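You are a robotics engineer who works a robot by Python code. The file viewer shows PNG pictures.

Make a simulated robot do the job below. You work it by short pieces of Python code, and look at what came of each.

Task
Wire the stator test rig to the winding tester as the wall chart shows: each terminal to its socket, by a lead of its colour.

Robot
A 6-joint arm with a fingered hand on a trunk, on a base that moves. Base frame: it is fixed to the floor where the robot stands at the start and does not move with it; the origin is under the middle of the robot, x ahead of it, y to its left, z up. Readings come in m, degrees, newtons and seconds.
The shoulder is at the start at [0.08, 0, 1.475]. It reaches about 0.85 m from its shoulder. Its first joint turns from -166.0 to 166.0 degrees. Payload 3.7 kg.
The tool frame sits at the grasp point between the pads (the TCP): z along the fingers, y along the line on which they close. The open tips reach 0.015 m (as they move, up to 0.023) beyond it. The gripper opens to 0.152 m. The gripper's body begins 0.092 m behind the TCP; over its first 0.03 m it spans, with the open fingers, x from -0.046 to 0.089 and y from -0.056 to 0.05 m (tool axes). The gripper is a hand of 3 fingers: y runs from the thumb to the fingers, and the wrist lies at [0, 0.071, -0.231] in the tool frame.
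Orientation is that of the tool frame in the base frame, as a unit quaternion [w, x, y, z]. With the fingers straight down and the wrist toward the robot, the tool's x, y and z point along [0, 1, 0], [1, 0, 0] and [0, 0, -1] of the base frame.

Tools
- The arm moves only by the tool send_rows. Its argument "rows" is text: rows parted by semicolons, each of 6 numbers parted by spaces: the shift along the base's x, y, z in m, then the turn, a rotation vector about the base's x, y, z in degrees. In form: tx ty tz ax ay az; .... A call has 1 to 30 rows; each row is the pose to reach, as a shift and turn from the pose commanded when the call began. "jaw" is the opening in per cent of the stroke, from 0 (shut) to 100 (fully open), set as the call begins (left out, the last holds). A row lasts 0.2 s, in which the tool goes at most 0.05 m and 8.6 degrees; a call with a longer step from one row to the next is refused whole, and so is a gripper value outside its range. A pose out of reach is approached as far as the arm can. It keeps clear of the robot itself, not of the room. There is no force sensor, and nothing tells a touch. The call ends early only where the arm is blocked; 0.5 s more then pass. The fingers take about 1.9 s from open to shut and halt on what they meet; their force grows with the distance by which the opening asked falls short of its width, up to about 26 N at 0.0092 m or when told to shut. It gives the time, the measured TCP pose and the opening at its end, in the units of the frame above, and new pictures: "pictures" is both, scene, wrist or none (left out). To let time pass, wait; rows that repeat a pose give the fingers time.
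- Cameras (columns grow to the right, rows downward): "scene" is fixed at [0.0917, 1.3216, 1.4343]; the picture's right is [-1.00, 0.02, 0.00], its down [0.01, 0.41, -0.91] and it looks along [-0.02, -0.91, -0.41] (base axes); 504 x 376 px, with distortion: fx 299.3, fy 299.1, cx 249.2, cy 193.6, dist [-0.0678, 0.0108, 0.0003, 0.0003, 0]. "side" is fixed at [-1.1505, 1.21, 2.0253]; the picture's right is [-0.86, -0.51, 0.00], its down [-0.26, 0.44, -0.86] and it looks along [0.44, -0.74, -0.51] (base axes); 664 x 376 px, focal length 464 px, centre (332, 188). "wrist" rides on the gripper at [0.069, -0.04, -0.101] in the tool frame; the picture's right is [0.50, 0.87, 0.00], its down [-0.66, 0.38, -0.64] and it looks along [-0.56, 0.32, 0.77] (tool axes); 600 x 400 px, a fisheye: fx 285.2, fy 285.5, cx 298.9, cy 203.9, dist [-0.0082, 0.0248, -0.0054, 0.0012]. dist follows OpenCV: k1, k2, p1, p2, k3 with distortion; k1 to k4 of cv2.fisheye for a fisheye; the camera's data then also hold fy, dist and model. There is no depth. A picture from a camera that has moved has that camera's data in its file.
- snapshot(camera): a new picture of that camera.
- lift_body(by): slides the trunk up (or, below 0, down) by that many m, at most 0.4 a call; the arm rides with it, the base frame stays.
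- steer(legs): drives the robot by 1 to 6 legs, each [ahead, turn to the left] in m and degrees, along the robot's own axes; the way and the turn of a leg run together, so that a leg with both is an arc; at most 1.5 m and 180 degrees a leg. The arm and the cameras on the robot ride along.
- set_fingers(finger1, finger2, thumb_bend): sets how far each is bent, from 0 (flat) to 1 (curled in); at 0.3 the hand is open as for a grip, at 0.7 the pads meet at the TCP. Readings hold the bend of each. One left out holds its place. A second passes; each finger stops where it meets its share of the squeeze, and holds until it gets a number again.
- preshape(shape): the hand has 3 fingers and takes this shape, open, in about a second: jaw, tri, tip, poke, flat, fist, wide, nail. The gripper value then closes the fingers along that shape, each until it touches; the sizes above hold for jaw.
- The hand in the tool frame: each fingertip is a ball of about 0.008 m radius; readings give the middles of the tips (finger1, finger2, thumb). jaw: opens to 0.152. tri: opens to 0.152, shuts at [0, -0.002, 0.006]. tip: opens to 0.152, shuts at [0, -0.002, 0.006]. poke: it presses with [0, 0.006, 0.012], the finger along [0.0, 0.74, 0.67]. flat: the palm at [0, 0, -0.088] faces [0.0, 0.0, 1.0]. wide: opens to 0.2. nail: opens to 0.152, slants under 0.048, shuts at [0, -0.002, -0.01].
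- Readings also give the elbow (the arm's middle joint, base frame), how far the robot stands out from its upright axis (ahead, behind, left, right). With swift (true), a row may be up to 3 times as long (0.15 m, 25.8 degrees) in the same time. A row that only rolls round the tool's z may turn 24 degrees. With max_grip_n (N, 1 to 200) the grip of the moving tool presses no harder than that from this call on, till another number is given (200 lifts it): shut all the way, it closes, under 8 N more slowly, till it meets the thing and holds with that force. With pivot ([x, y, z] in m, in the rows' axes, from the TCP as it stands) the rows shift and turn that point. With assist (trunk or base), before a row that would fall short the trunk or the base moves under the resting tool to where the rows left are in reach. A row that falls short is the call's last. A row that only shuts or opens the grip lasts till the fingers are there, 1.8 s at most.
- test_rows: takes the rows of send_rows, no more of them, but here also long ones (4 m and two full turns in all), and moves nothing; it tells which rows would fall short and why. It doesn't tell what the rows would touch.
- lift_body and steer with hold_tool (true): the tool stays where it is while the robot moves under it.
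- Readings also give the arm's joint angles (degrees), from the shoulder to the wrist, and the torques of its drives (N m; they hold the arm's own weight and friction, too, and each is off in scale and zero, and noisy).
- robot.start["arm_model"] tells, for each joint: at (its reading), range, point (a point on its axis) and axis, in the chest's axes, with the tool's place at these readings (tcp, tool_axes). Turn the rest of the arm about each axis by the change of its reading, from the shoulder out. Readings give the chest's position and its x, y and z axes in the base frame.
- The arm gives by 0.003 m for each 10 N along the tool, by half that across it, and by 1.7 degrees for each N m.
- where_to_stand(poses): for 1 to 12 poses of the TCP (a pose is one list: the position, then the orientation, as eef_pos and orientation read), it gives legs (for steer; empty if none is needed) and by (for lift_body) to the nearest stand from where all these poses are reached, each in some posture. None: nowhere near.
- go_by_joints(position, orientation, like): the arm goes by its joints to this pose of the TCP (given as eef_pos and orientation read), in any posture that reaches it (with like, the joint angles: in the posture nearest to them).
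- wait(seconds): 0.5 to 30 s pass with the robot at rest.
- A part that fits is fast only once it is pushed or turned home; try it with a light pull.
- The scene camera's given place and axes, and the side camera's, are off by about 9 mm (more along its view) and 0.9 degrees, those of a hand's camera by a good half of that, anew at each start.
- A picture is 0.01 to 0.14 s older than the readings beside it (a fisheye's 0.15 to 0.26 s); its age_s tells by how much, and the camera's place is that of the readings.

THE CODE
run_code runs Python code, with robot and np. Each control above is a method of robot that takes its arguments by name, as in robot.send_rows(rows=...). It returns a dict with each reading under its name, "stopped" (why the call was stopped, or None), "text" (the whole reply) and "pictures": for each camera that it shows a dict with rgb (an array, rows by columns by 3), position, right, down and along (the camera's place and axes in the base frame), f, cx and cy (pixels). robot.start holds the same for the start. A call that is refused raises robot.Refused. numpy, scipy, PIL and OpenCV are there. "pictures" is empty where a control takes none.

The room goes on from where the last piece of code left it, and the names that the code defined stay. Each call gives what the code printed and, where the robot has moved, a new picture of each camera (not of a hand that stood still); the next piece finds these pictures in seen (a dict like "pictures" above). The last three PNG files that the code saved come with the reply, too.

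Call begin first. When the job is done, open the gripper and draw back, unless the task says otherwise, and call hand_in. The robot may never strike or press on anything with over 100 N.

Request:
begin()

```text
The code runs in /workdir/runs/start0.
t: 0.0
eef_pos: [0.2668, 0.4217, 0.9868]
orientation: [0.0, 0.707, 0.707, 0.0]
gripper_width: 0.1517
shape: jaw
bend: [0.3, 0.3, 0.3]
fingertips: [[0.0739, 0.0427, 0.006], [-0.0737, 0.0423, 0.0059], [-0.0001, -0.0841, 0.0055]]
joint angles: [-58.6, 36.4, 0.0, 60.5, 37.3, -115.2, 69.4]
joint torques: [-0.28, 15.05, -0.51, 4.82, 0.45, -0.01, -0.03]
elbow: [0.198, 0.1964, 1.2199]
trunk travel left (down, up): [-0.835, 0.005]
robot x, y, heading: [0.0023, 0.0025, -0.1]
stands out: [0.397, 0.268, 0.518, 0.304]
chest position: [0.0003, 0.0011, 1.4747]
chest axes: [[1.0, 0.0, 0.0], [0.0, 1.0, -0.0001], [0.0, 0.0001, 1.0]]
at 0 s; pictures: scene, wrist, side
```

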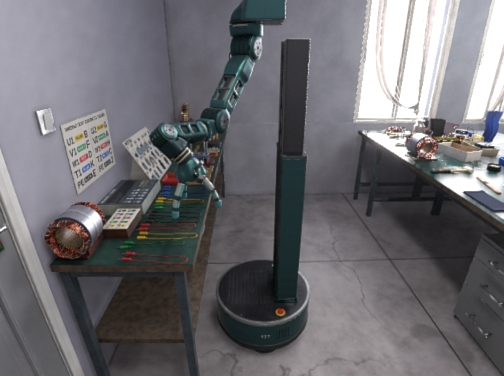

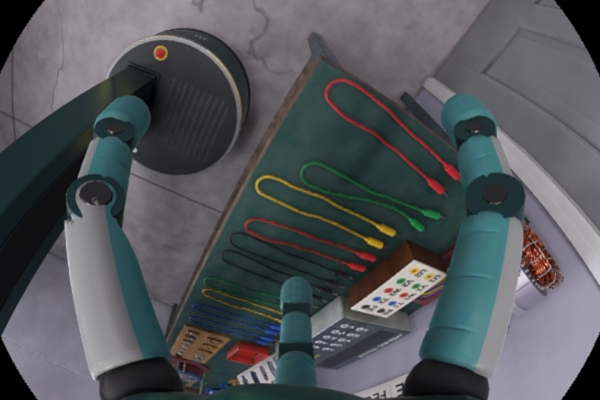

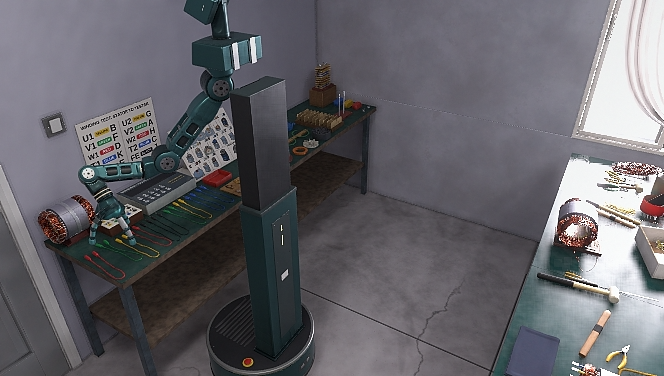

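```python
import cv2, json
from PIL import Image
print(robot.start.keys())
print(robot.start['arm_model'])
for k,v in robot.start['pictures'].items():
    print(k,{a:b for a,b in v.items() if a!='rgb'})
def save(img,name,s=1,crop=None):
    if crop is not None:
        x0,y0,x1,y1=crop; img=img[y0:y1,x0:x1]
    im=Image.fromarray(np.ascontiguousarray(img))
    im=im.resize((int(im.width*s),int(im.height*s)),Image.BICUBIC)
    im.save(name)
P=robot.start['pictures']
save(P['scene']['rgb'],'a.png',5,(30,90,250,300))
save(P['side']['rgb'],'b.png',4,(20,70,300,300))
save(P['wrist']['rgb'],'c.png',2.2)
import os,time
print(os.getcwd())
```

```text
dict_keys(['stopped', 'text', 't', 'eef_pos', 'orientation', 'gripper_width', 'shape', 'bend', 'fingertips', 'joint angles', 'joint torques', 'elbow', 'trunk travel left (down, up)', 'robot x, y, heading', 'stands out', 'chest position', 'chest axes', 'pictures', 'arm_model'])
{'at': [-58.6, 36.41, 0.0, 60.54, 37.31, -115.17, 69.4], 'range': [[-164.0, 164.0], [-66.0, 124.0], [0.0, 0.0], [2.0, 147.0], [-164.0, 164.0], [-115.0, 55.0], [-172.0, 172.0]], 'point': [[0.08, -0.0002, 0.0983], [0.08, -0.0002, 0.0001], [0.1117, 0.0517, -0.0823], [0.2003, 0.1968, -0.2538], [0.2458, 0.2714, -0.2784], [0.3378, 0.4222, -0.2569], [0.2928, 0.4222, -0.3105]], 'axis': [[0.0, 0.0001, -1.0], [0.8535, -0.521, -0.0001], [0.0, 0.0, 0.0], [0.8535, -0.521, -0.0001], [0.5172, 0.8472, 0.1212], [0.7171, -0.3517, -0.6018], [-0.6428, 0.0001, -0.766]], 'slides': [False, False, False, False, False, False, False], 'tcp': [0.2671, 0.4222, -0.4874], 'tool_axes': [[-0.0001, 1.0, 0.0002], [1.0, 0.0001, 0.0], [0.0, 0.0002, -1.0]]}
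scene {'position': array([0.0917, 1.3216, 1.4343]), 'right': array([-0.9998,  0.0184,  0.    ]), 'down': array([ 0.0076,  0.4102, -0.912 ]), 'along': array([-0.0168, -0.9118, -0.4103]), 'f': 299.3, 'cx': 249.2, 'cy': 193.6, 'fy': 299.1, 'dist': array([-0.0678,  0.0108,  0.0003,  0.0003,  0.    ]), 'model': 'radial', 'age_s': 0.122}
wrist {'position': array([0.2282, 0.4903, 1.088 ]), 'right': array([ 0.8662,  0.4997, -0.001 ]), 'down': array([ 0.383 , -0.6626,  0.6438]), 'along': array([ 0.3211, -0.558 , -0.7653]), 'f': 285.2, 'cx': 298.9, 'cy': 203.9, 'fy': 285.5, 'dist': array([-0.0082,  0.0248, -0.0054,  0.0012]), 'model': 'fisheye', 'age_s': 0.243}
side {'position': array([-1.1505,  1.21  ,  2.0253]), 'right': array([-0.858 , -0.5136,  0.    ]), 'down': array([-0.2639,  0.4409, -0.8579]), 'along': array([ 0.4406, -0.7361, -0.5139]), 'f': 464.4, 'cx': 332.0, 'cy': 188.0, 'age_s': 0.117}
/workdir/runs/start0
at 0 s; pictures: a.png, b.png, c.png
```

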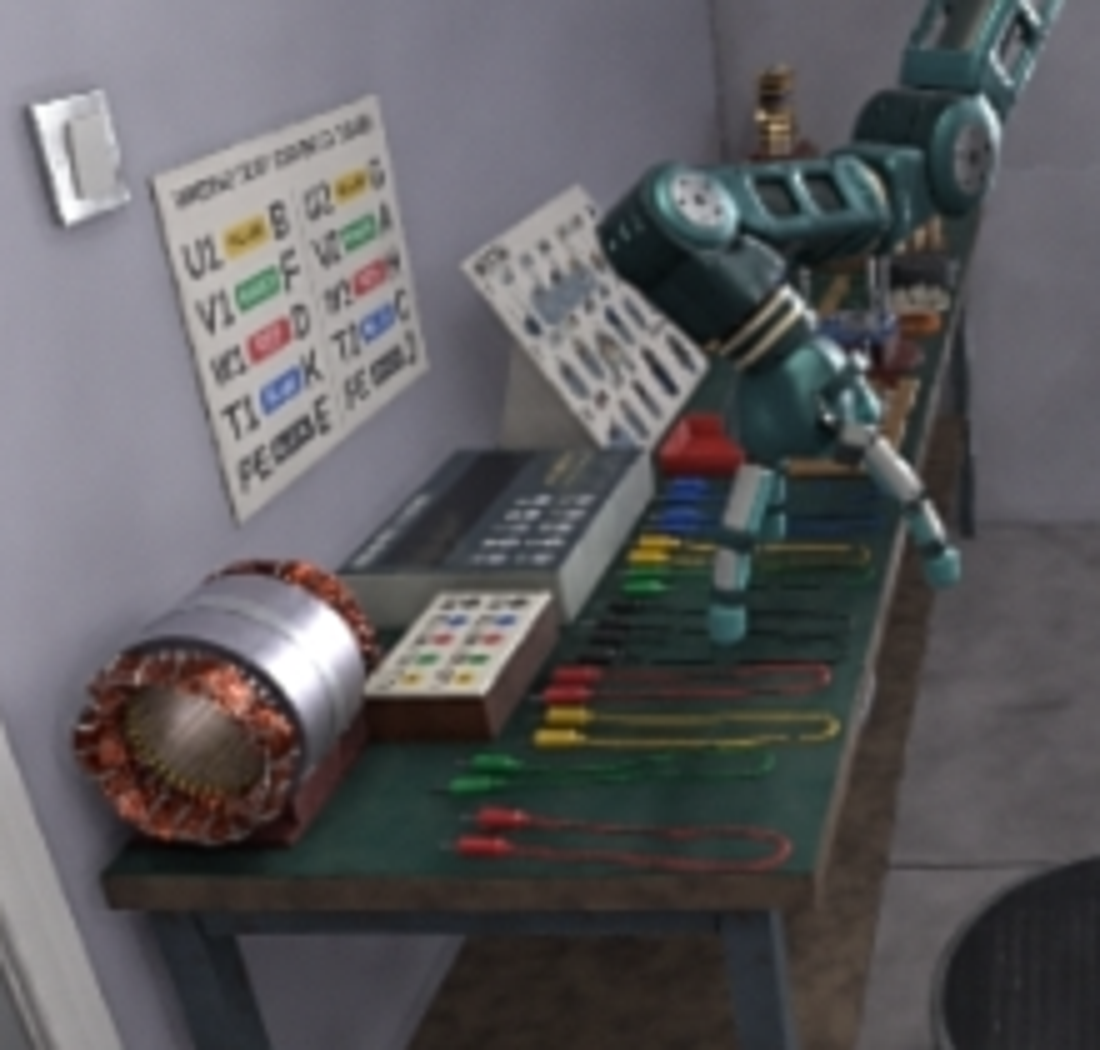

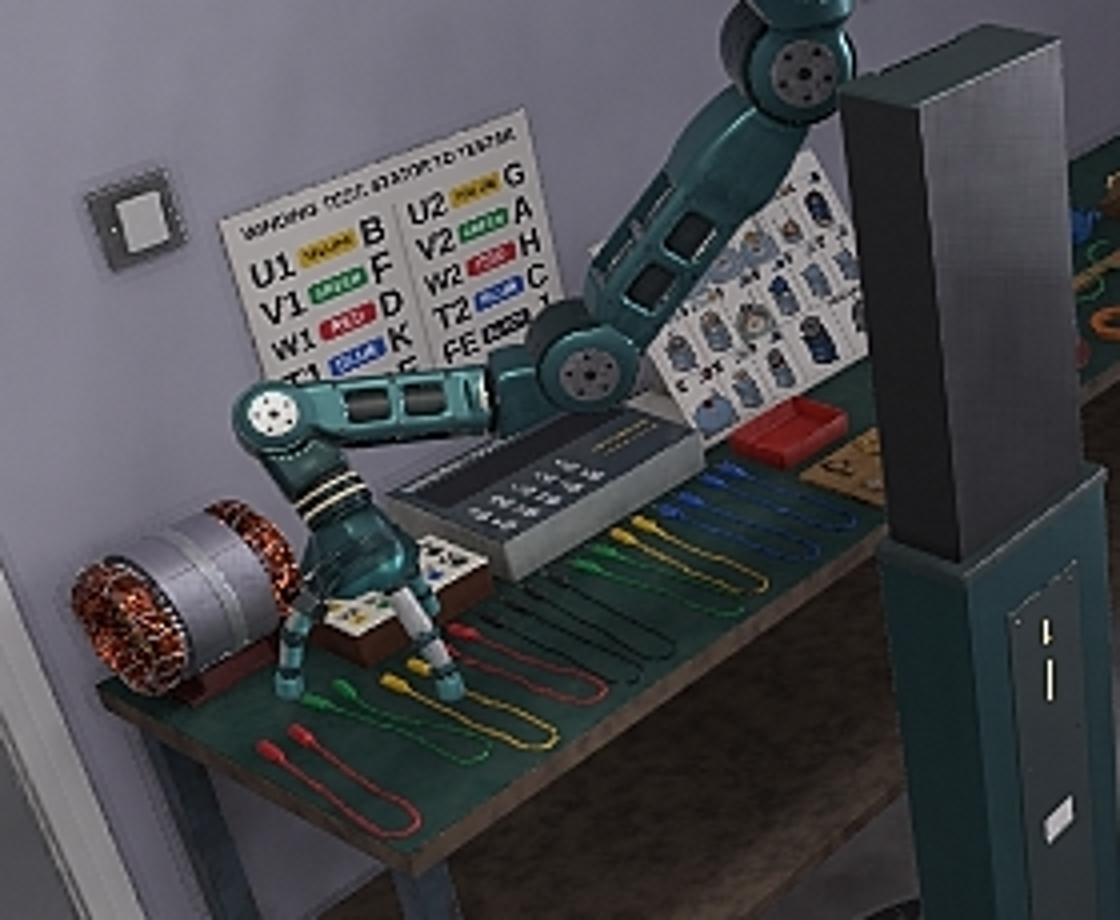

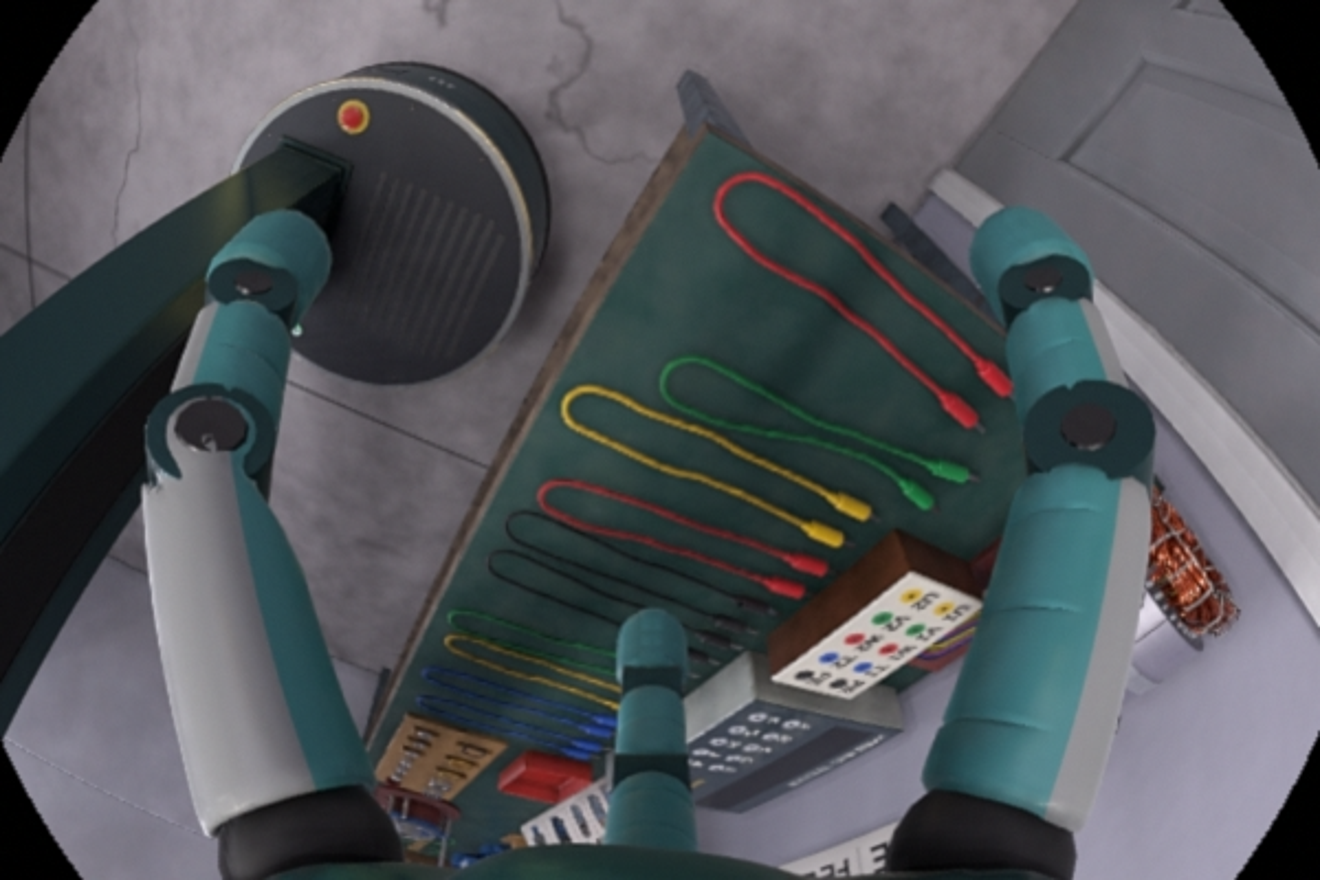

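```python
src = r'''
import numpy as np, cv2, time, pickle
from PIL import Image, ImageDraw
from scipy.spatial.transform import Rotation as Rot
from scipy.optimize import least_squares
np.set_printoptions(precision=4,suppress=True,linewidth=160)
def nrm(v):
    v=np.asarray(v,float); return v/np.linalg.norm(v,axis=-1,keepdims=True)
def q2R(q): return Rot.from_quat([q[1],q[2],q[3],q[0]]).as_matrix()
def R2q(R):
    q=Rot.from_matrix(R).as_quat(); return [float(q[3]),float(q[0]),float(q[1]),float(q[2])]
def rv(ax,deg): return Rot.from_rotvec(nrm(ax)*np.radians(deg)).as_matrix()
def Rz(d): return rv([0,0,1],d)
def Ry(d): return rv([0,1,0],d)
def Rx(d): return rv([1,0,0],d)
R0=np.array([[0,1,0],[1,0,0],[0,0,-1.]])
def camR(c):
    M=np.array([c['right'],c['down'],c['along']]).T
    u,_,vt=np.linalg.svd(M); return u@vt
def proj_c(c,X):
    X=np.atleast_2d(X); m=c.get('model')
    fx=c['f']; fy=c.get('fy',fx)
    if m=='fisheye':
        r=np.hypot(X[:,0],X[:,1])+1e-12; th=np.arctan2(r,X[:,2]); k=c['dist']
        td=th*(1+k[0]*th**2+k[1]*th**4+k[2]*th**6+k[3]*th**8)
        return np.c_[c['cx']+fx*td*X[:,0]/r,c['cy']+fy*td*X[:,1]/r]
    x=X[:,0]/X[:,2]; y=X[:,1]/X[:,2]
    if m=='radial':
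        k=c['dist']; r2=x*x+y*y; g=1+k[0]*r2+k[1]*r2**2+k[4]*r2**3
        x,y=x*g+2*k[2]*x*y+k[3]*(r2+2*x*x), y*g+k[2]*(r2+2*y*y)+2*k[3]*x*y
    return np.c_[c['cx']+fx*x,c['cy']+fy*y]
def proj(c,P):
    return proj_c(c,(np.atleast_2d(P)-c['position'])@camR(c))
def ray_c(c,uv):
    uv=np.atleast_2d(np.asarray(uv,float)); m=c.get('model'); fx=c['f']; fy=c.get('fy',fx)
    x=(uv[:,0]-c['cx'])/fx; y=(uv[:,1]-c['cy'])/fy
    if m=='fisheye':
        td=np.hypot(x,y)+1e-12; th=td.copy(); k=c['dist']
        for _ in range(12): th=td/(1+k[0]*th**2+k[1]*th**4+k[2]*th**6+k[3]*th**8)
        return np.c_[np.sin(th)*x/td,np.sin(th)*y/td,np.cos(th)]
    if m=='radial':
        k=c['dist']; x0,y0=x.copy(),y.copy()
        for _ in range(15):
            r2=x*x+y*y; g=1+k[0]*r2+k[1]*r2**2
            x=(x0-2*k[2]*x*y-k[3]*(r2+2*x*x))/g; y=(y0-k[2]*(r2+2*y*y)-2*k[3]*x*y)/g
    return nrm(np.c_[x,y,np.ones_like(x)])
def ray(c,uv): return ray_c(c,uv)@camR(c).T
def onz(c,uv,z):
    d=ray(c,uv); return c['position']+d*((z-c['position'][2])/d[:,2])[:,None]
def tri(obs):
    A=np.zeros((3,3)); b=np.zeros(3)
    for c,uv in obs:
        d=ray(c,uv)[0]; M=np.eye(3)-np.outer(d,d); A+=M; b+=M@c['position']
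    X=np.linalg.solve(A,b)
    return X,[float(np.round(np.linalg.norm(proj(c,X)[0]-uv),1)) for c,uv in obs]
def save(img,name,s=1,crop=None):
    if crop is not None:
        x0,y0,x1,y1=crop; img=img[y0:y1,x0:x1]
    im=Image.fromarray(np.ascontiguousarray(img))
    im=im.resize((int(im.width*s),int(im.height*s)),Image.BICUBIC); im.save(name)
'''
open('h1.py','w').write(src); exec(src)
P=robot.start['pictures']
sc,sd,wr=P['scene'],P['side'],P['wrist']
def S(x,y): return (30+x/5-.4,90+y/5-.4)
def D(x,y): return (20+x/4-.4,70+y/4-.4)
def W(x,y): return (x/2.2-.27,y/2.2-.27)
print('table corner',tri([(sc,S(815,875)),(sd,D(412,855)),(wr,W(708,127))]))
print('table back corner',tri([(sc,S(103,875)),(sd,D(97,688))]))
print('red plug',tri([(sc,S(500,818)),(sd,D(302,738)),(wr,W(960,411))]))
print('yellow plug',tri([(sc,S(560,738)),(sd,D(395,683)),(wr,W(851,507))]))
print('box corner',tri([(sc,S(485,698)),(sd,D(362,635)),(wr,W(912,572))]))
print('box corner2',tri([(sc,S(552,592)),(sd,D(488,560)),(wr,W(771,680))]))
print('tester corner',tri([(sc,S(556,571)),(sd,D(505,545)),(wr,W(757,697))]))
print('tester corner2',tri([(sc,S(648,448)),(sd,D(698,432))]))
print('tester corner3',tri([(sc,S(338,573)),(sd,D(386,494)),(wr,W(900,733))]))
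print('chart TL',tri([(sc,S(152,178)),(sd,D(220,218))]))
print('chart TR',tri([(sc,S(377,95)),(sd,D(525,108))]))
print('stator top',tri([(sc,S(230,600)),(sd,D(170,528))]))
```

```text
table corner (array([0.2789, 0.4466, 0.7564]), [1.3, 1.2, 3.0])
table back corner (array([0.8031, 0.4498, 0.7593]), [1.0, 0.8])
red plug (array([0.525 , 0.3896, 0.7657]), [1.5, 1.6, 0.8])
yellow plug (array([0.5124, 0.2815, 0.7703]), [0.9, 1.0, 0.9])
box corner (array([0.5727, 0.2725, 0.8052]), [0.4, 1.2, 2.7])
box corner2 (array([0.5704, 0.098 , 0.8099]), [1.1, 1.1, 1.4])
tester corner (array([0.5744, 0.0695, 0.815 ]), [1.6, 1.3, 1.9])
tester corner2 (array([ 0.5664, -0.2421,  0.8195]), [0.8, 0.8])
tester corner3 (array([0.7796, 0.0735, 0.8212]), [0.7, 0.6, 0.2])
chart TL (array([0.8163, 0.1531, 1.2097]), [0.4, 0.4])
chart TR (array([ 0.8131, -0.2665,  1.2097]), [0.6, 0.6])
stator top (array([0.7073, 0.363 , 0.9472]), [0.8, 0.7])
at 0 s; pictures: none, as the robot has not moved
```

```python
src = r'''
AM=robot.start['arm_model']
JI=[0,1,3,4,5,6]
def fk(q,chest=None,all=False):
    R=np.eye(3); t=np.zeros(3); pts=[]
    for i in range(7):
        p=np.array(AM['point'][i]); a=np.array(AM['axis'][i])
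        pts.append(R@p+t)
        if i==2: continue
        Ri=rv(a,q[i]-AM['at'][i]); t=R@(p-Ri@p)+t; R=R@Ri
    p=R@np.array(AM['tcp'])+t; Rt=R@np.array(AM['tool_axes']).T
    if chest is not None:
        cp,cR=chest; p=cR@p+cp; Rt=cR@Rt; pts=[cR@x+cp for x in pts]
    return (p,Rt,np.array(pts)) if all else (p,Rt)
class St: pass
if 'st' not in globals():
    st=St(); st.r=robot.start; st.p=np.array(robot.start['eef_pos']); st.R=q2R(robot.start['orientation']); st.log=[]
def chest(): return (np.array(st.r['chest position']),np.array(st.r['chest axes']).T)
def meas(r=None):
    r=r or st.r
    return np.array(r['eef_pos']),q2R(r['orientation'])
def upd(r,resync=False):
    st.r=r
    if r.get('stopped'): print('STOPPED:',r['stopped'])
    if resync or r.get('stopped'): st.p,st.R=meas(r)
    return r
def show(r=None):
    r=r or st.r
    p,R=meas(r)
    print('t',r['t'],'p',p,'z',R[:,2].round(3),'y',R[:,1].round(3),'w',r['gripper_width'],'q',r['joint angles'],'bend',r['bend'])
def rows_for(path,p0,R0_):
    out=[]
    for p,R in path:
        d=p-p0; a=np.degrees(Rot.from_matrix(R@R0_.T).as_rotvec())
        out.append(' '.join('%.5f'%x for x in d)+' '+' '.join('%.3f'%x for x in a))
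    return '; '.join(out)
def interp(p0,Ra,p1,Rb,step=0.03,astep=6,minn=1):
    w=Rot.from_matrix(Rb@Ra.T).as_rotvec()
    n=max(minn,int(np.ceil(np.linalg.norm(p1-p0)/step-1e-6)),int(np.ceil(np.degrees(np.linalg.norm(w))/astep-1e-6)))
    return [(p0+(p1-p0)*k/n,Rot.from_rotvec(w*k/n).as_matrix()@Ra) for k in range(1,n+1)]
def send_path(path,**kw):
    r=None
    for i in range(0,len(path),30):
        ch=path[i:i+30]
        r=robot.send_rows(rows=rows_for(ch,st.p,st.R),**kw)
        st.p,st.R=ch[-1][0].copy(),ch[-1][1].copy()
        upd(r)
        pm,Rm=meas(r)
        e=np.linalg.norm(pm-st.p); ea=np.degrees(np.linalg.norm(Rot.from_matrix(Rm@st.R.T).as_rotvec()))
        if r.get('stopped') or e>0.006 or ea>3:
            print('deviation %.4f %.1f'%(e,ea)); print(r['text']); raise RuntimeError('fell short')
    return r
def move(p=None,R=None,step=0.03,astep=6,hold=0,**kw):
    p=st.p if p is None else np.array(p,float); R=st.R if R is None else R
    path=interp(st.p,st.R,p,R,step,astep); path+= [path[-1]]*hold
    return send_path(path,**kw)
def test(p,R):
    r=robot.test_rows(rows=rows_for([(np.array(p,float),R)],st.p,st.R)); return r['text'] if isinstance(r,dict) else r
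def snap(cam='wrist'):
    r=robot.snapshot(camera=cam); c=r['pictures'][cam]
    c['tp'],c['tR']=meas(r) if 'eef_pos' in r else meas()
    return c
def ik(p,R,q0,ch=None):
    ch=ch or chest()
    lo=np.array([AM['range'][i][0] for i in JI]); hi=np.array([AM['range'][i][1] for i in JI])
    def full(x):
        q=np.zeros(7); q[JI]=x; return q
    def f(x):
        pp,RR=fk(full(x),ch); return np.r_[(pp-p)*5,Rot.from_matrix(RR@R.T).as_rotvec()]
    s=least_squares(f,np.clip(np.array(q0,float)[JI],lo+.01,hi-.01),bounds=(lo,hi),max_nfev=60)
    return full(s.x),float(np.linalg.norm(s.fun))
'''
open('h2.py','w').write(src); exec(src)
print(fk(st.r['joint angles'],chest()))
print(test([0.40,0.25,1.05],R0))
print(test([0.45,0.1,1.05],Ry(-20)@R0))
r=robot.test_rows(rows='0.1 -0.1 0.05 0 0 0'); print(r)
for p,R in [([0.40,0.25,1.05],R0),([0.45,0.1,1.05],Ry(-20)@R0),([0.45,0.1,1.0],Ry(-30)@R0)]:
    print(ik(np.array(p),R,st.r['joint angles']))
```

```text
(array([0.2673, 0.4229, 0.987 ]), array([[-0.0004,  1.    , -0.0005],
       [ 1.    ,  0.0004, -0.0011],
       [-0.0011, -0.0005, -1.    ]]))
would fall short: row 1 (row 1: joint 5 at its end (1 is at the shoulder); short by 0.226 m and 0.0 degrees; no clear posture reaches the last pose from here; it does with the base 0.45 m ahead and 0.0 to the left; with assist the robot looks for a place from which the rows are in reach)
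fingertips at the last pose, as now bent (base frame): [[0.442, 0.324, 1.045], [0.442, 0.178, 1.045], [0.316, 0.251, 1.045]]
would fall short: row 1 (row 1: joint 5 at its end (1 is at the shoulder); short by 0.375 m and 20.0 degrees; no clear posture reaches the last pose from here; it does with the tool turned by [0.0, -30.0, 0.0] degrees about the base axes; with assist the robot looks for a place from which the rows are in reach)
fingertips at the last pose, as now bent (base frame): [[0.492, 0.174, 1.059], [0.492, 0.028, 1.059], [0.373, 0.101, 1.016]]
{'stopped': None, 'text': 'would fall short: row 1 (row 1: joint 5 at its end (1 is at the shoulder); short by 0.149 m and 0.0 degrees; no clear posture reaches the last pose from here; it does with the base 0.45 m ahead and 0.0 to the left; with assist the robot looks for a place from which the rows are in reach)\nfingertips at the last pose, as now bent (base frame): [[0.409, 0.395, 1.032], [0.409, 0.249, 1.032], [0.283, 0.322, 1.032]]', 'would fall short': 'row 1 (row 1: joint 5 at its end (1 is at the shoulder); short by 0.149 m and 0.0 degrees; no clear posture reaches the last pose from here; it does with the base 0.45 m ahead and 0.0 to the left; with assist the robot looks for a place from which the rows are in reach)', 'fingertips at the last pose, as now bent (base frame)': [[0.409, 0.395, 1.032], [0.409, 0.249, 1.032], [0.283, 0.322, 1.032]], 'pictures': {}}
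(array([ -32.8692,   66.1636,    0.    ,    2.    ,   21.8688, -115.    ,   34.82  ]), 0.3292798393680844)
(array([ -16.9681,    0.953 ,    0.    ,  116.6622,    5.5909, -115.    ,   20.5148]), 0.4413520267320714)
(array([ -18.0665,    2.0403,    0.    ,  111.5419,    2.7937, -115.    ,   19.5006]), 0.16744269980860774)
at 0 s; pictures: scene, wrist, side
```

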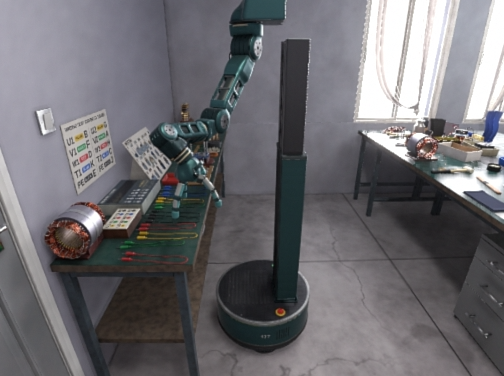

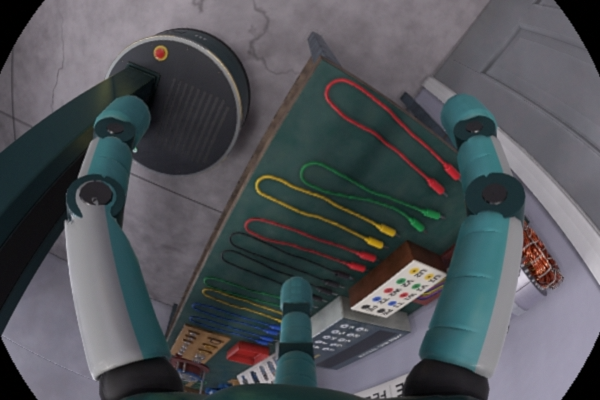

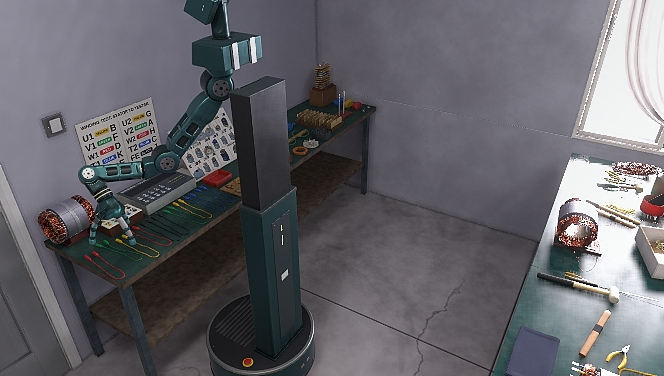

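```python
def jaw(j,**kw):
    r=robot.send_rows(rows='0 0 0 0 0 0',jaw=j,**kw); upd(r); return r
ims=[]
for sh in ['nail','tip','jaw']:
    r=upd(robot.preshape(shape=sh)); print(sh,r['fingertips'],r['bend'])
    for j in [50,30,20,10,0]:
        r=jaw(j); print(sh,j,r['t'],r['gripper_width'],r['fingertips'],r['bend'])
        if j in (20,0): ims.append(snap()['rgb'])
save(np.vstack([np.hstack(ims[i:i+2]) for i in (0,2,4)]),'a.png')
```

```text
nail [[0.0739, 0.0427, 0.006], [-0.0737, 0.0423, 0.0059], [-0.0001, -0.0841, 0.0055]] [0.3, 0.3, 0.3]
nail 50 3.0 0.0744 [[0.0387, 0.0235, 0.0076], [-0.0393, 0.0231, 0.0075], [-0.0005, -0.0467, 0.0065]] [0.5, 0.5, 0.5]
nail 30 4.5 0.0474 [[0.0264, 0.0151, -0.0103], [-0.0258, 0.0148, -0.0101], [-0.0003, -0.0299, -0.0101]] [0.63, 0.63, 0.49]
nail 20 5.8 0.0288 [[0.0191, 0.011, -0.0109], [-0.0189, 0.0112, -0.0111], [0.0001, -0.0233, -0.0112]] [0.69, 0.69, 0.54]
nail 10 7.1 0.0144 [[0.0122, 0.0066, -0.0108], [-0.012, 0.0067, -0.0108], [0.0001, -0.0151, -0.0117]] [0.73, 0.73, 0.58]
nail 0 8.2 0.0001 [[0.0057, 0.0036, -0.0107], [-0.0056, 0.0035, -0.0103], [0.0005, -0.0065, -0.0105]] [0.75, 0.75, 0.9]
tip [[0.0689, 0.0406, 0.0075], [-0.0696, 0.0397, 0.008], [0.0002, -0.0798, 0.0075]] [0.32, 0.32, 0.33]
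tip 50 11.2 0.0748 [[0.0394, 0.0228, 0.0062], [-0.0386, 0.0227, 0.0066], [0.0001, -0.0459, 0.0068]] [0.5, 0.5, 0.5]
tip 30 12.4 0.0451 [[0.0255, 0.0152, 0.0059], [-0.027, 0.0149, 0.0061], [0.0002, -0.0306, 0.0062]] [0.58, 0.58, 0.58]
tip 20 13.6 0.0311 [[0.0183, 0.0119, 0.0049], [-0.0194, 0.0113, 0.0055], [0.0, -0.0215, 0.0055]] [0.63, 0.63, 0.62]
tip 10 14.6 0.0158 [[0.0106, 0.0064, 0.0057], [-0.0107, 0.0056, 0.0059], [-0.0005, -0.0159, 0.0051]] [0.68, 0.68, 0.66]
tip 0 15.7 0.0003 [[0.0057, 0.0028, 0.0073], [-0.0055, 0.0047, 0.0053], [0.0002, -0.0075, 0.0056]] [0.7, 0.7, 0.7]
jaw [[0.067, 0.0379, 0.009], [-0.0653, 0.0386, 0.0099], [-0.0003, -0.081, 0.0076]] [0.34, 0.34, 0.33]
jaw 50 18.8 0.0746 [[0.0408, 0.0234, 0.006], [-0.0394, 0.0227, 0.0066], [-0.0005, -0.0459, 0.0077]] [0.5, 0.5, 0.51]
jaw 30 20.1 0.0436 [[0.0262, 0.0145, 0.0064], [-0.0258, 0.0145, 0.0055], [-0.0003, -0.0312, 0.0062]] [0.58, 0.59, 0.59]
jaw 20 20.9 0.0303 [[0.0199, 0.0117, 0.0055], [-0.0202, 0.0113, 0.0062], [-0.0002, -0.0228, 0.0068]] [0.62, 0.62, 0.62]
jaw 10 22.1 0.0175 [[0.007, 0.0038, 0.0019], [-0.0088, 0.0047, 0.0021], [0.0, -0.0108, 0.003]] [0.71, 0.7, 0.66]
jaw 0 23.1 0.0001 [[0.0054, 0.0045, 0.0068], [-0.0075, 0.0045, 0.0059], [-0.0002, -0.0073, 0.0069]] [0.7, 0.7, 0.7]
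at 23 s; pictures: scene, wrist, side, a.png
```

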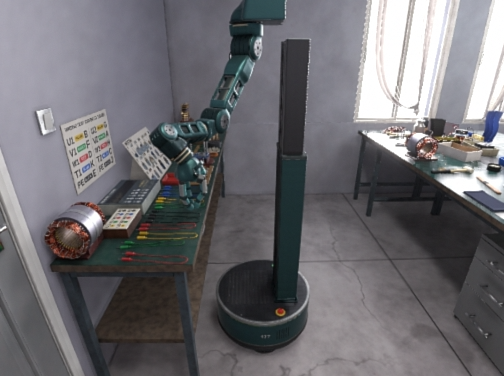

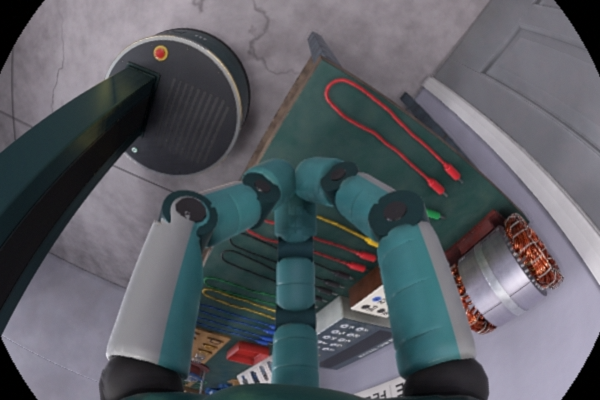

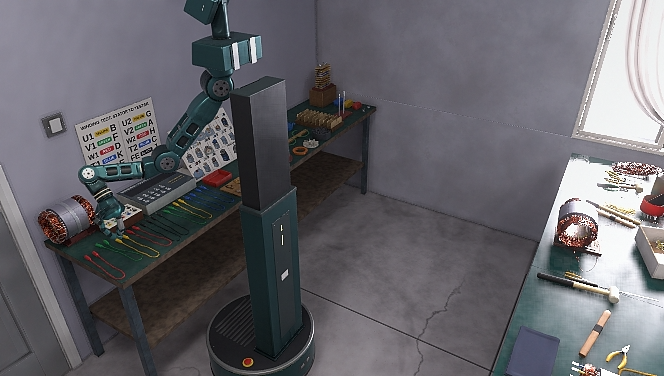

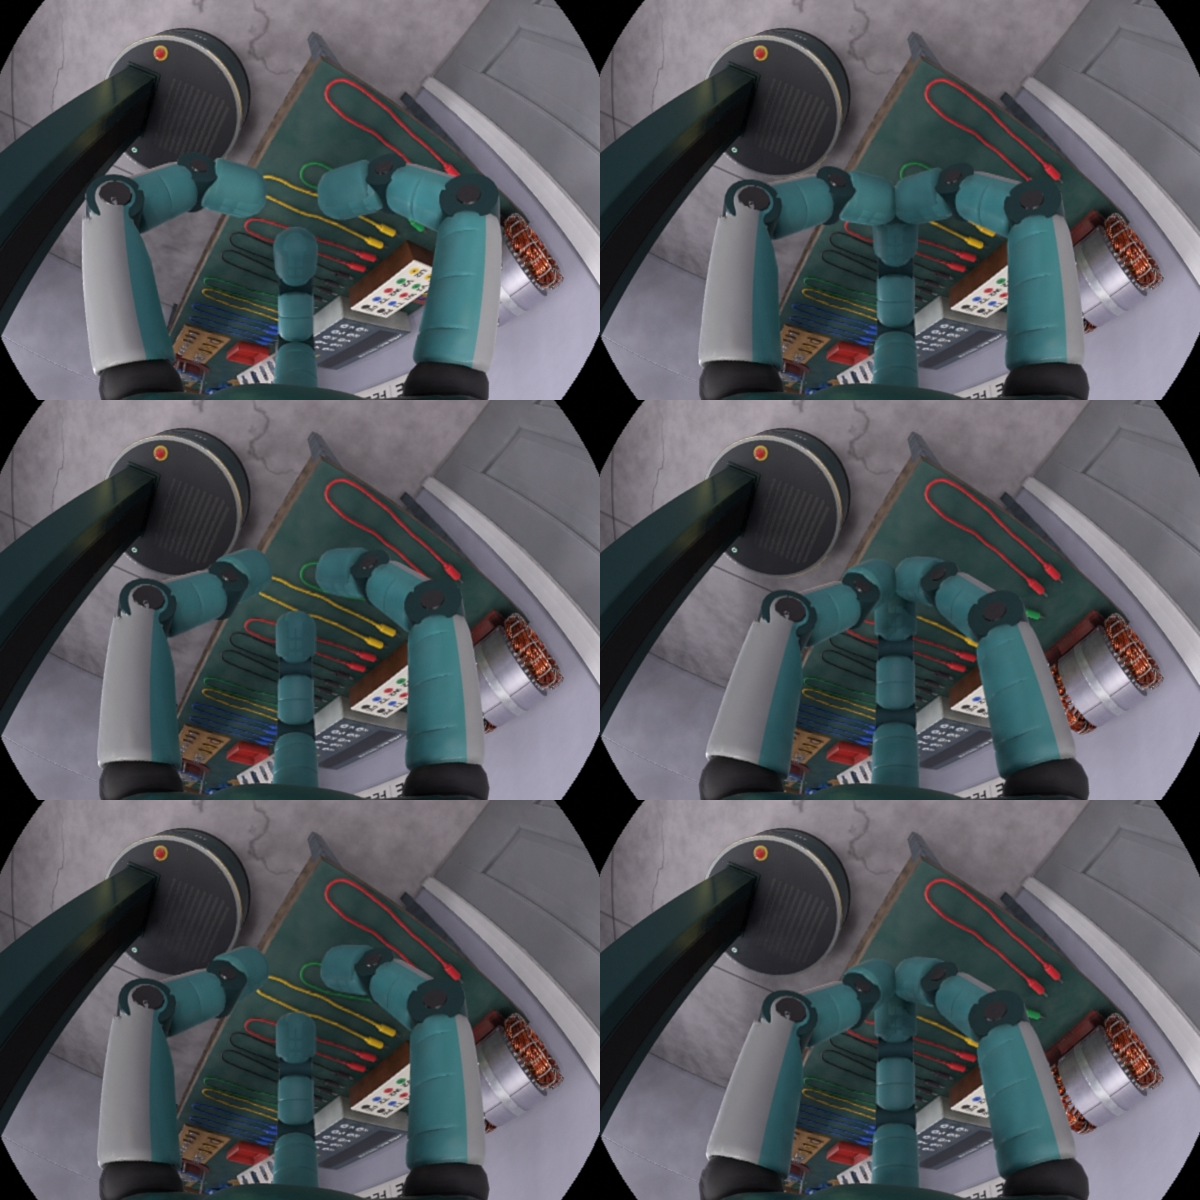

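```python
src=r'''
LO=np.array([r[0] for r in AM['range']]); HI=np.array([r[1] for r in AM['range']])
def ik_all(p,R,ch=None,n=24,seed=0):
    rng=np.random.default_rng(seed); sols=[]
    for k in range(n):
        q0=LO+(HI-LO)*rng.random(7); q0[0]=-np.degrees(np.arctan2(p[1],p[0]-0.08))+rng.normal()*25
        q,e=ik(np.array(p,float),R,q0,ch)
        if e<2e-3 and not any(np.abs(q-s).max()<3 for s in sols): sols.append(q)
    return sols
def margin(q): return float(np.min(np.minimum(q-LO,HI-q)[JI]))
R1=Rz(180)@R0
def CH(x=0,y=0,z=1.4747,h=0): return (np.array([x,y,z]),Rz(h))
'''
open('h3.py','w').write(src); exec(src)
t0=time.time()
for name,p,R in [('down',[0.5,0.2,0.95],R1),('down ins',[0.63,0.2,0.83],R1),('pick45',[0.52,0.3,0.77],Ry(-45)@R1),('pick45 y0',[0.52,0.0,0.77],Ry(-45)@R1),('pick45 f1',[0.52,0.3,0.77],Ry(-45)@R1@Rz(-120)),('pick45 f2',[0.52,0.3,0.77],Ry(-45)@R1@Rz(120))]:
    for z in [1.4747,1.35,1.25]:
        s=ik_all(p,R,CH(z=z),n=12)
        print(name,z,[(q.round(0).tolist(),round(margin(q))) for q in s])
print(time.time()-t0)
print(fk([0,0,0,0,0,0,0],all=True))
```

```text
down 1.4747 [([-30.0, 18.0, 0.0, 84.0, -20.0, -67.0, -148.0], 24)]
down 1.35 [([-30.0, 24.0, 0.0, 102.0, -19.0, -90.0, -156.0], 16)]
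down 1.25 [([-30.0, 34.0, 0.0, 110.0, -20.0, -107.0, -162.0], 8)]
down ins 1.4747 []
down ins 1.35 [([-23.0, 45.0, 0.0, 37.0, 160.0, 46.0, 32.0], 4), ([-23.0, 45.0, 0.0, 37.0, -20.0, -46.0, -148.0], 24)]
down ins 1.25 [([-23.0, 43.0, 0.0, 63.0, -15.0, -69.0, -157.0], 15)]
pick45 1.4747 []
pick45 1.35 [([-53.0, 25.0, 0.0, 31.0, -108.0, -57.0, -53.0], 29)]
pick45 1.25 [([-53.0, 14.0, 0.0, 74.0, 95.0, 53.0, 89.0], 2), ([-53.0, 14.0, 0.0, 74.0, -85.0, -53.0, -91.0], 62)]
pick45 y0 1.4747 []
pick45 y0 1.35 []
pick45 y0 1.25 []
pick45 f1 1.4747 []
pick45 f1 1.35 [([-38.0, 17.0, 0.0, 64.0, 20.0, -45.0, 75.0], 62), ([-38.0, 17.0, 0.0, 64.0, -160.0, 45.0, -105.0], 4)]
pick45 f1 1.25 [([-38.0, 15.0, 0.0, 89.0, 15.0, -67.0, 83.0], 48)]
pick45 f2 1.4747 []
pick45 f2 1.35 []
pick45 f2 1.25 [([-50.0, 31.0, 0.0, 62.0, -38.0, -106.0, -3.0], 9)]
11.509517192840576
(array([ 0.174 , -0.0001, -0.825 ]), array([[ 0.    ,  0.7659,  0.643 ],
       [ 1.    , -0.0001,  0.0001],
       [ 0.0001,  0.643 , -0.7659]]), array([[ 0.08  , -0.0002,  0.0983],
       [ 0.08  , -0.0002,  0.0001],
       [ 0.08  , -0.0002, -0.1023],
       [ 0.115 , -0.0002, -0.3412],
       [ 0.08  , -0.0002, -0.425 ],
       [ 0.08  , -0.0001, -0.603 ],
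       [ 0.08  , -0.0001, -0.6729]]))
at 23 s; pictures: none, as the robot has not moved
```

```python
R2=R1@Rz(-120)
print(R2, 'finger1 dir',R2@[.866,.5,0],'cam',R2@[.069,-.04,-.101])
def jpath(q0,q1,n=8):
    for s in np.linspace(0,1,n):
        p,R,pts=fk(np.array(q0)*(1-s)+np.array(q1)*s,chest(),True); print(p.round(3),R[:,2].round(2),'wrist',pts[5].round(3))
tp=np.array([0.55,0.2,1.02]); tR=Ry(-55)@R2
s=ik_all(tp,tR); print(s)
q=max(s,key=margin); jpath(st.r['joint angles'],q)
```

```text
[[ 0.866  0.5    0.   ]
 [ 0.5   -0.866  0.   ]
 [ 0.     0.    -1.   ]] finger1 dir [ 1. -0.  0.] cam [0.0398 0.0691 0.101 ]
[array([-24.5996,   6.0123,   0.    , 100.8132,  20.5871, -66.1768,  66.1934])]
[0.267 0.423 0.987] [-0. -0. -1.] wrist [0.338 0.423 1.217]
[0.315 0.414 0.973] [ 0.1   0.08 -0.99] wrist [0.361 0.384 1.207]
[0.363 0.397 0.964] [ 0.22  0.14 -0.97] wrist [0.379 0.343 1.199]
[0.411 0.372 0.962] [ 0.35  0.17 -0.92] wrist [0.39  0.301 1.192]
[0.455 0.339 0.967] [ 0.48  0.17 -0.86] wrist [0.396 0.258 1.186]
[0.494 0.299 0.978] [ 0.61  0.14 -0.78] wrist [0.397 0.217 1.183]
[0.527 0.252 0.996] [ 0.73  0.08 -0.68] wrist [0.392 0.177 1.181]
[0.55 0.2  1.02] [ 0.82 -0.   -0.57] wrist [0.381 0.139 1.181]
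at 23 s; pictures: none, as the robot has not moved
```

```python
src=r'''
def goj(p,R,q=None):
    kw={} if q is None else dict(like=[float(x) for x in q])
    r=robot.go_by_joints(position=[float(x) for x in p],orientation=R2q(R),**kw); upd(r)
    if not r.get('stopped'): st.p,st.R=np.array(p,float),R.copy()
    return r
def jaw(j,**kw):
    r=robot.send_rows(rows='0 0 0 0 0 0',jaw=j,**kw); upd(r); return r
'''
open('h4.py','w').write(src); exec(src)
upd(robot.preshape(shape='wide'))
goj(tp,tR,q); show()
views=[]
c=snap(); views.append(c); save(c['rgb'],'a.png',2.2)
print(c['tR'].T@(c['position']-c['tp']), c['tR'].T@camR(c))
```

```text
t 25.9 p [0.5502 0.2006 1.0203] z [ 0.817  0.005 -0.577] y [ 0.29  -0.868  0.403] w 0.1997 q [-24.5, 6.2, 0.0, 100.7, 20.9, -66.4, 66.2] bend [0.09, 0.09, 0.03]
[ 0.0684 -0.0393 -0.0999] [[ 0.5041 -0.6608 -0.5561]
 [ 0.8637  0.3835  0.3271]
 [-0.0029 -0.6452  0.764 ]]
at 26 s; pictures: scene, wrist, side, a.png
```

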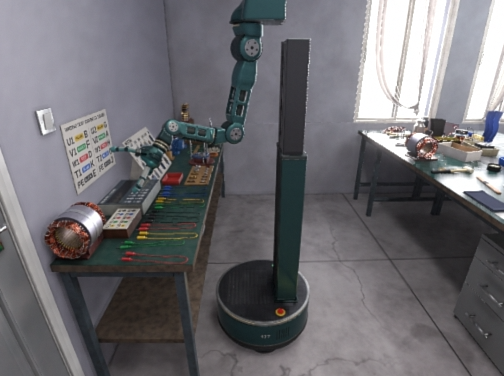

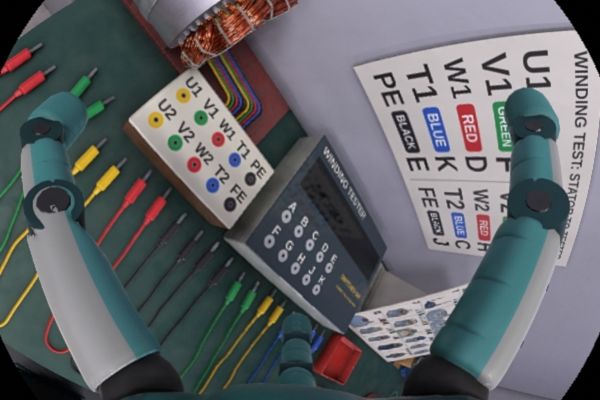

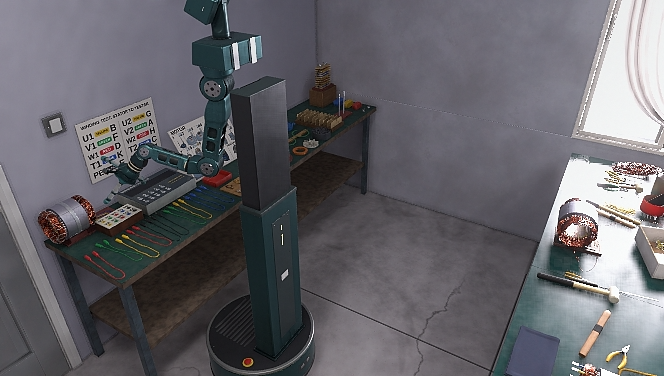

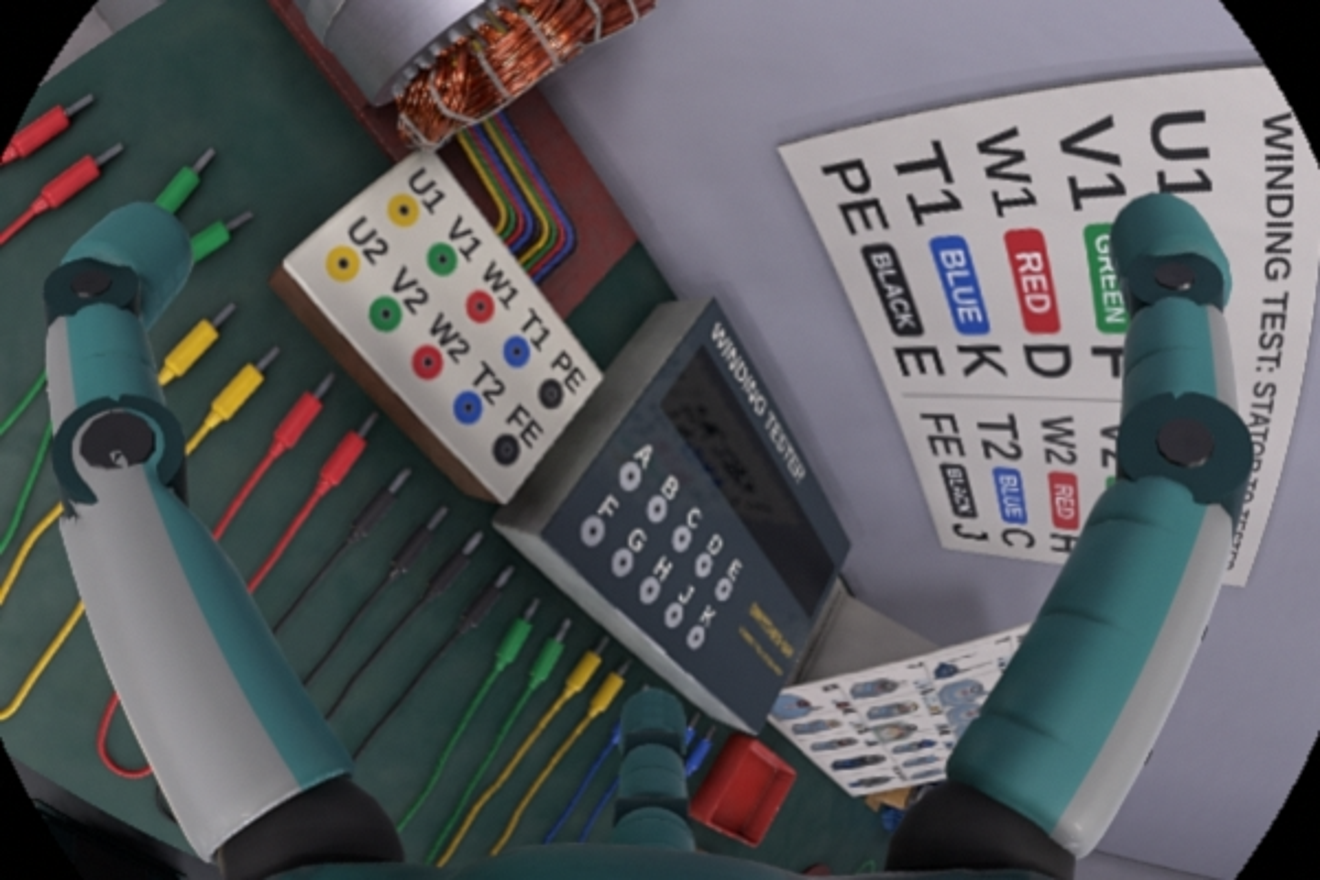

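```python
r=upd(robot.lift_body(by=-0.10,hold_tool=True),resync=True); show(); print(r['chest position'],r['robot x, y, heading'])
plan=[([0.56,0.05,0.98],Ry(-40)@R2),
      ([0.58,-0.08,0.95],Ry(-30)@R2),
      ([0.60,-0.08,0.92],Rz(-30)@Ry(-20)@R2),
      ([0.60,-0.02,0.92],Rz(20)@Ry(-15)@R2),
      ([0.60,0.08,0.92],Rz(50)@Ry(-5)@R2),
      ([0.59,0.15,0.92],Rz(0)@Ry(-10)@R2),
      ([0.57,0.15,0.92],Rz(-40)@Ry(-25)@R2),
      ([0.50,0.22,0.93],Rz(0)@Ry(-25)@R2),
      ([0.48,0.0,0.93],Rz(0)@Ry(-25)@R2),
      ([0.48,-0.2,0.93],Rz(0)@Ry(-25)@R2)]
q=st.r['joint angles']
for p,R in plan:
    q,e=ik(np.array(p),R,q); print(q.round(0),round(e,4),round(margin(q)))
```

```text
t 28.1 p [0.5501 0.2003 1.0206] z [ 0.819  0.003 -0.574] y [ 0.291 -0.864  0.411] w 0.1997 q [-24.7, 11.8, 0.0, 116.2, 18.8, -86.2, 73.4] bend [0.09, 0.09, 0.03]
[0.0013, -0.0002, 1.3754] [0.0023, 0.0025, -0.1]
[   2.   15.    0.  110.   36. -106.   62.] 0.0 9
[  19.   27.    0.   88.   38. -115.   49.] 0.0028 0
[ 14.  30.   0.  78.  34. -99.  78.] 0.0 16
[   9.   46.    0.   47.   29. -115.   34.] 0.0596 0
[  -5.   63.    0.   13.   13. -110.   15.] 0.0386 5
[-10.  67.   0.   2.  36. -84.  58.] 0.1557 0
[-21.  66.   0.   2.  15. -55. 111.] 0.4354 0
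[-23.  66.   0.   2.  33. -80.  69.] 0.5625 0
[  13.   62.    0.    2.   35. -103.   32.] 0.6791 0
[  39.   64.    0.    2.   27. -106.    8.] 0.4169 0
at 28 s; pictures: scene, wrist, side
```

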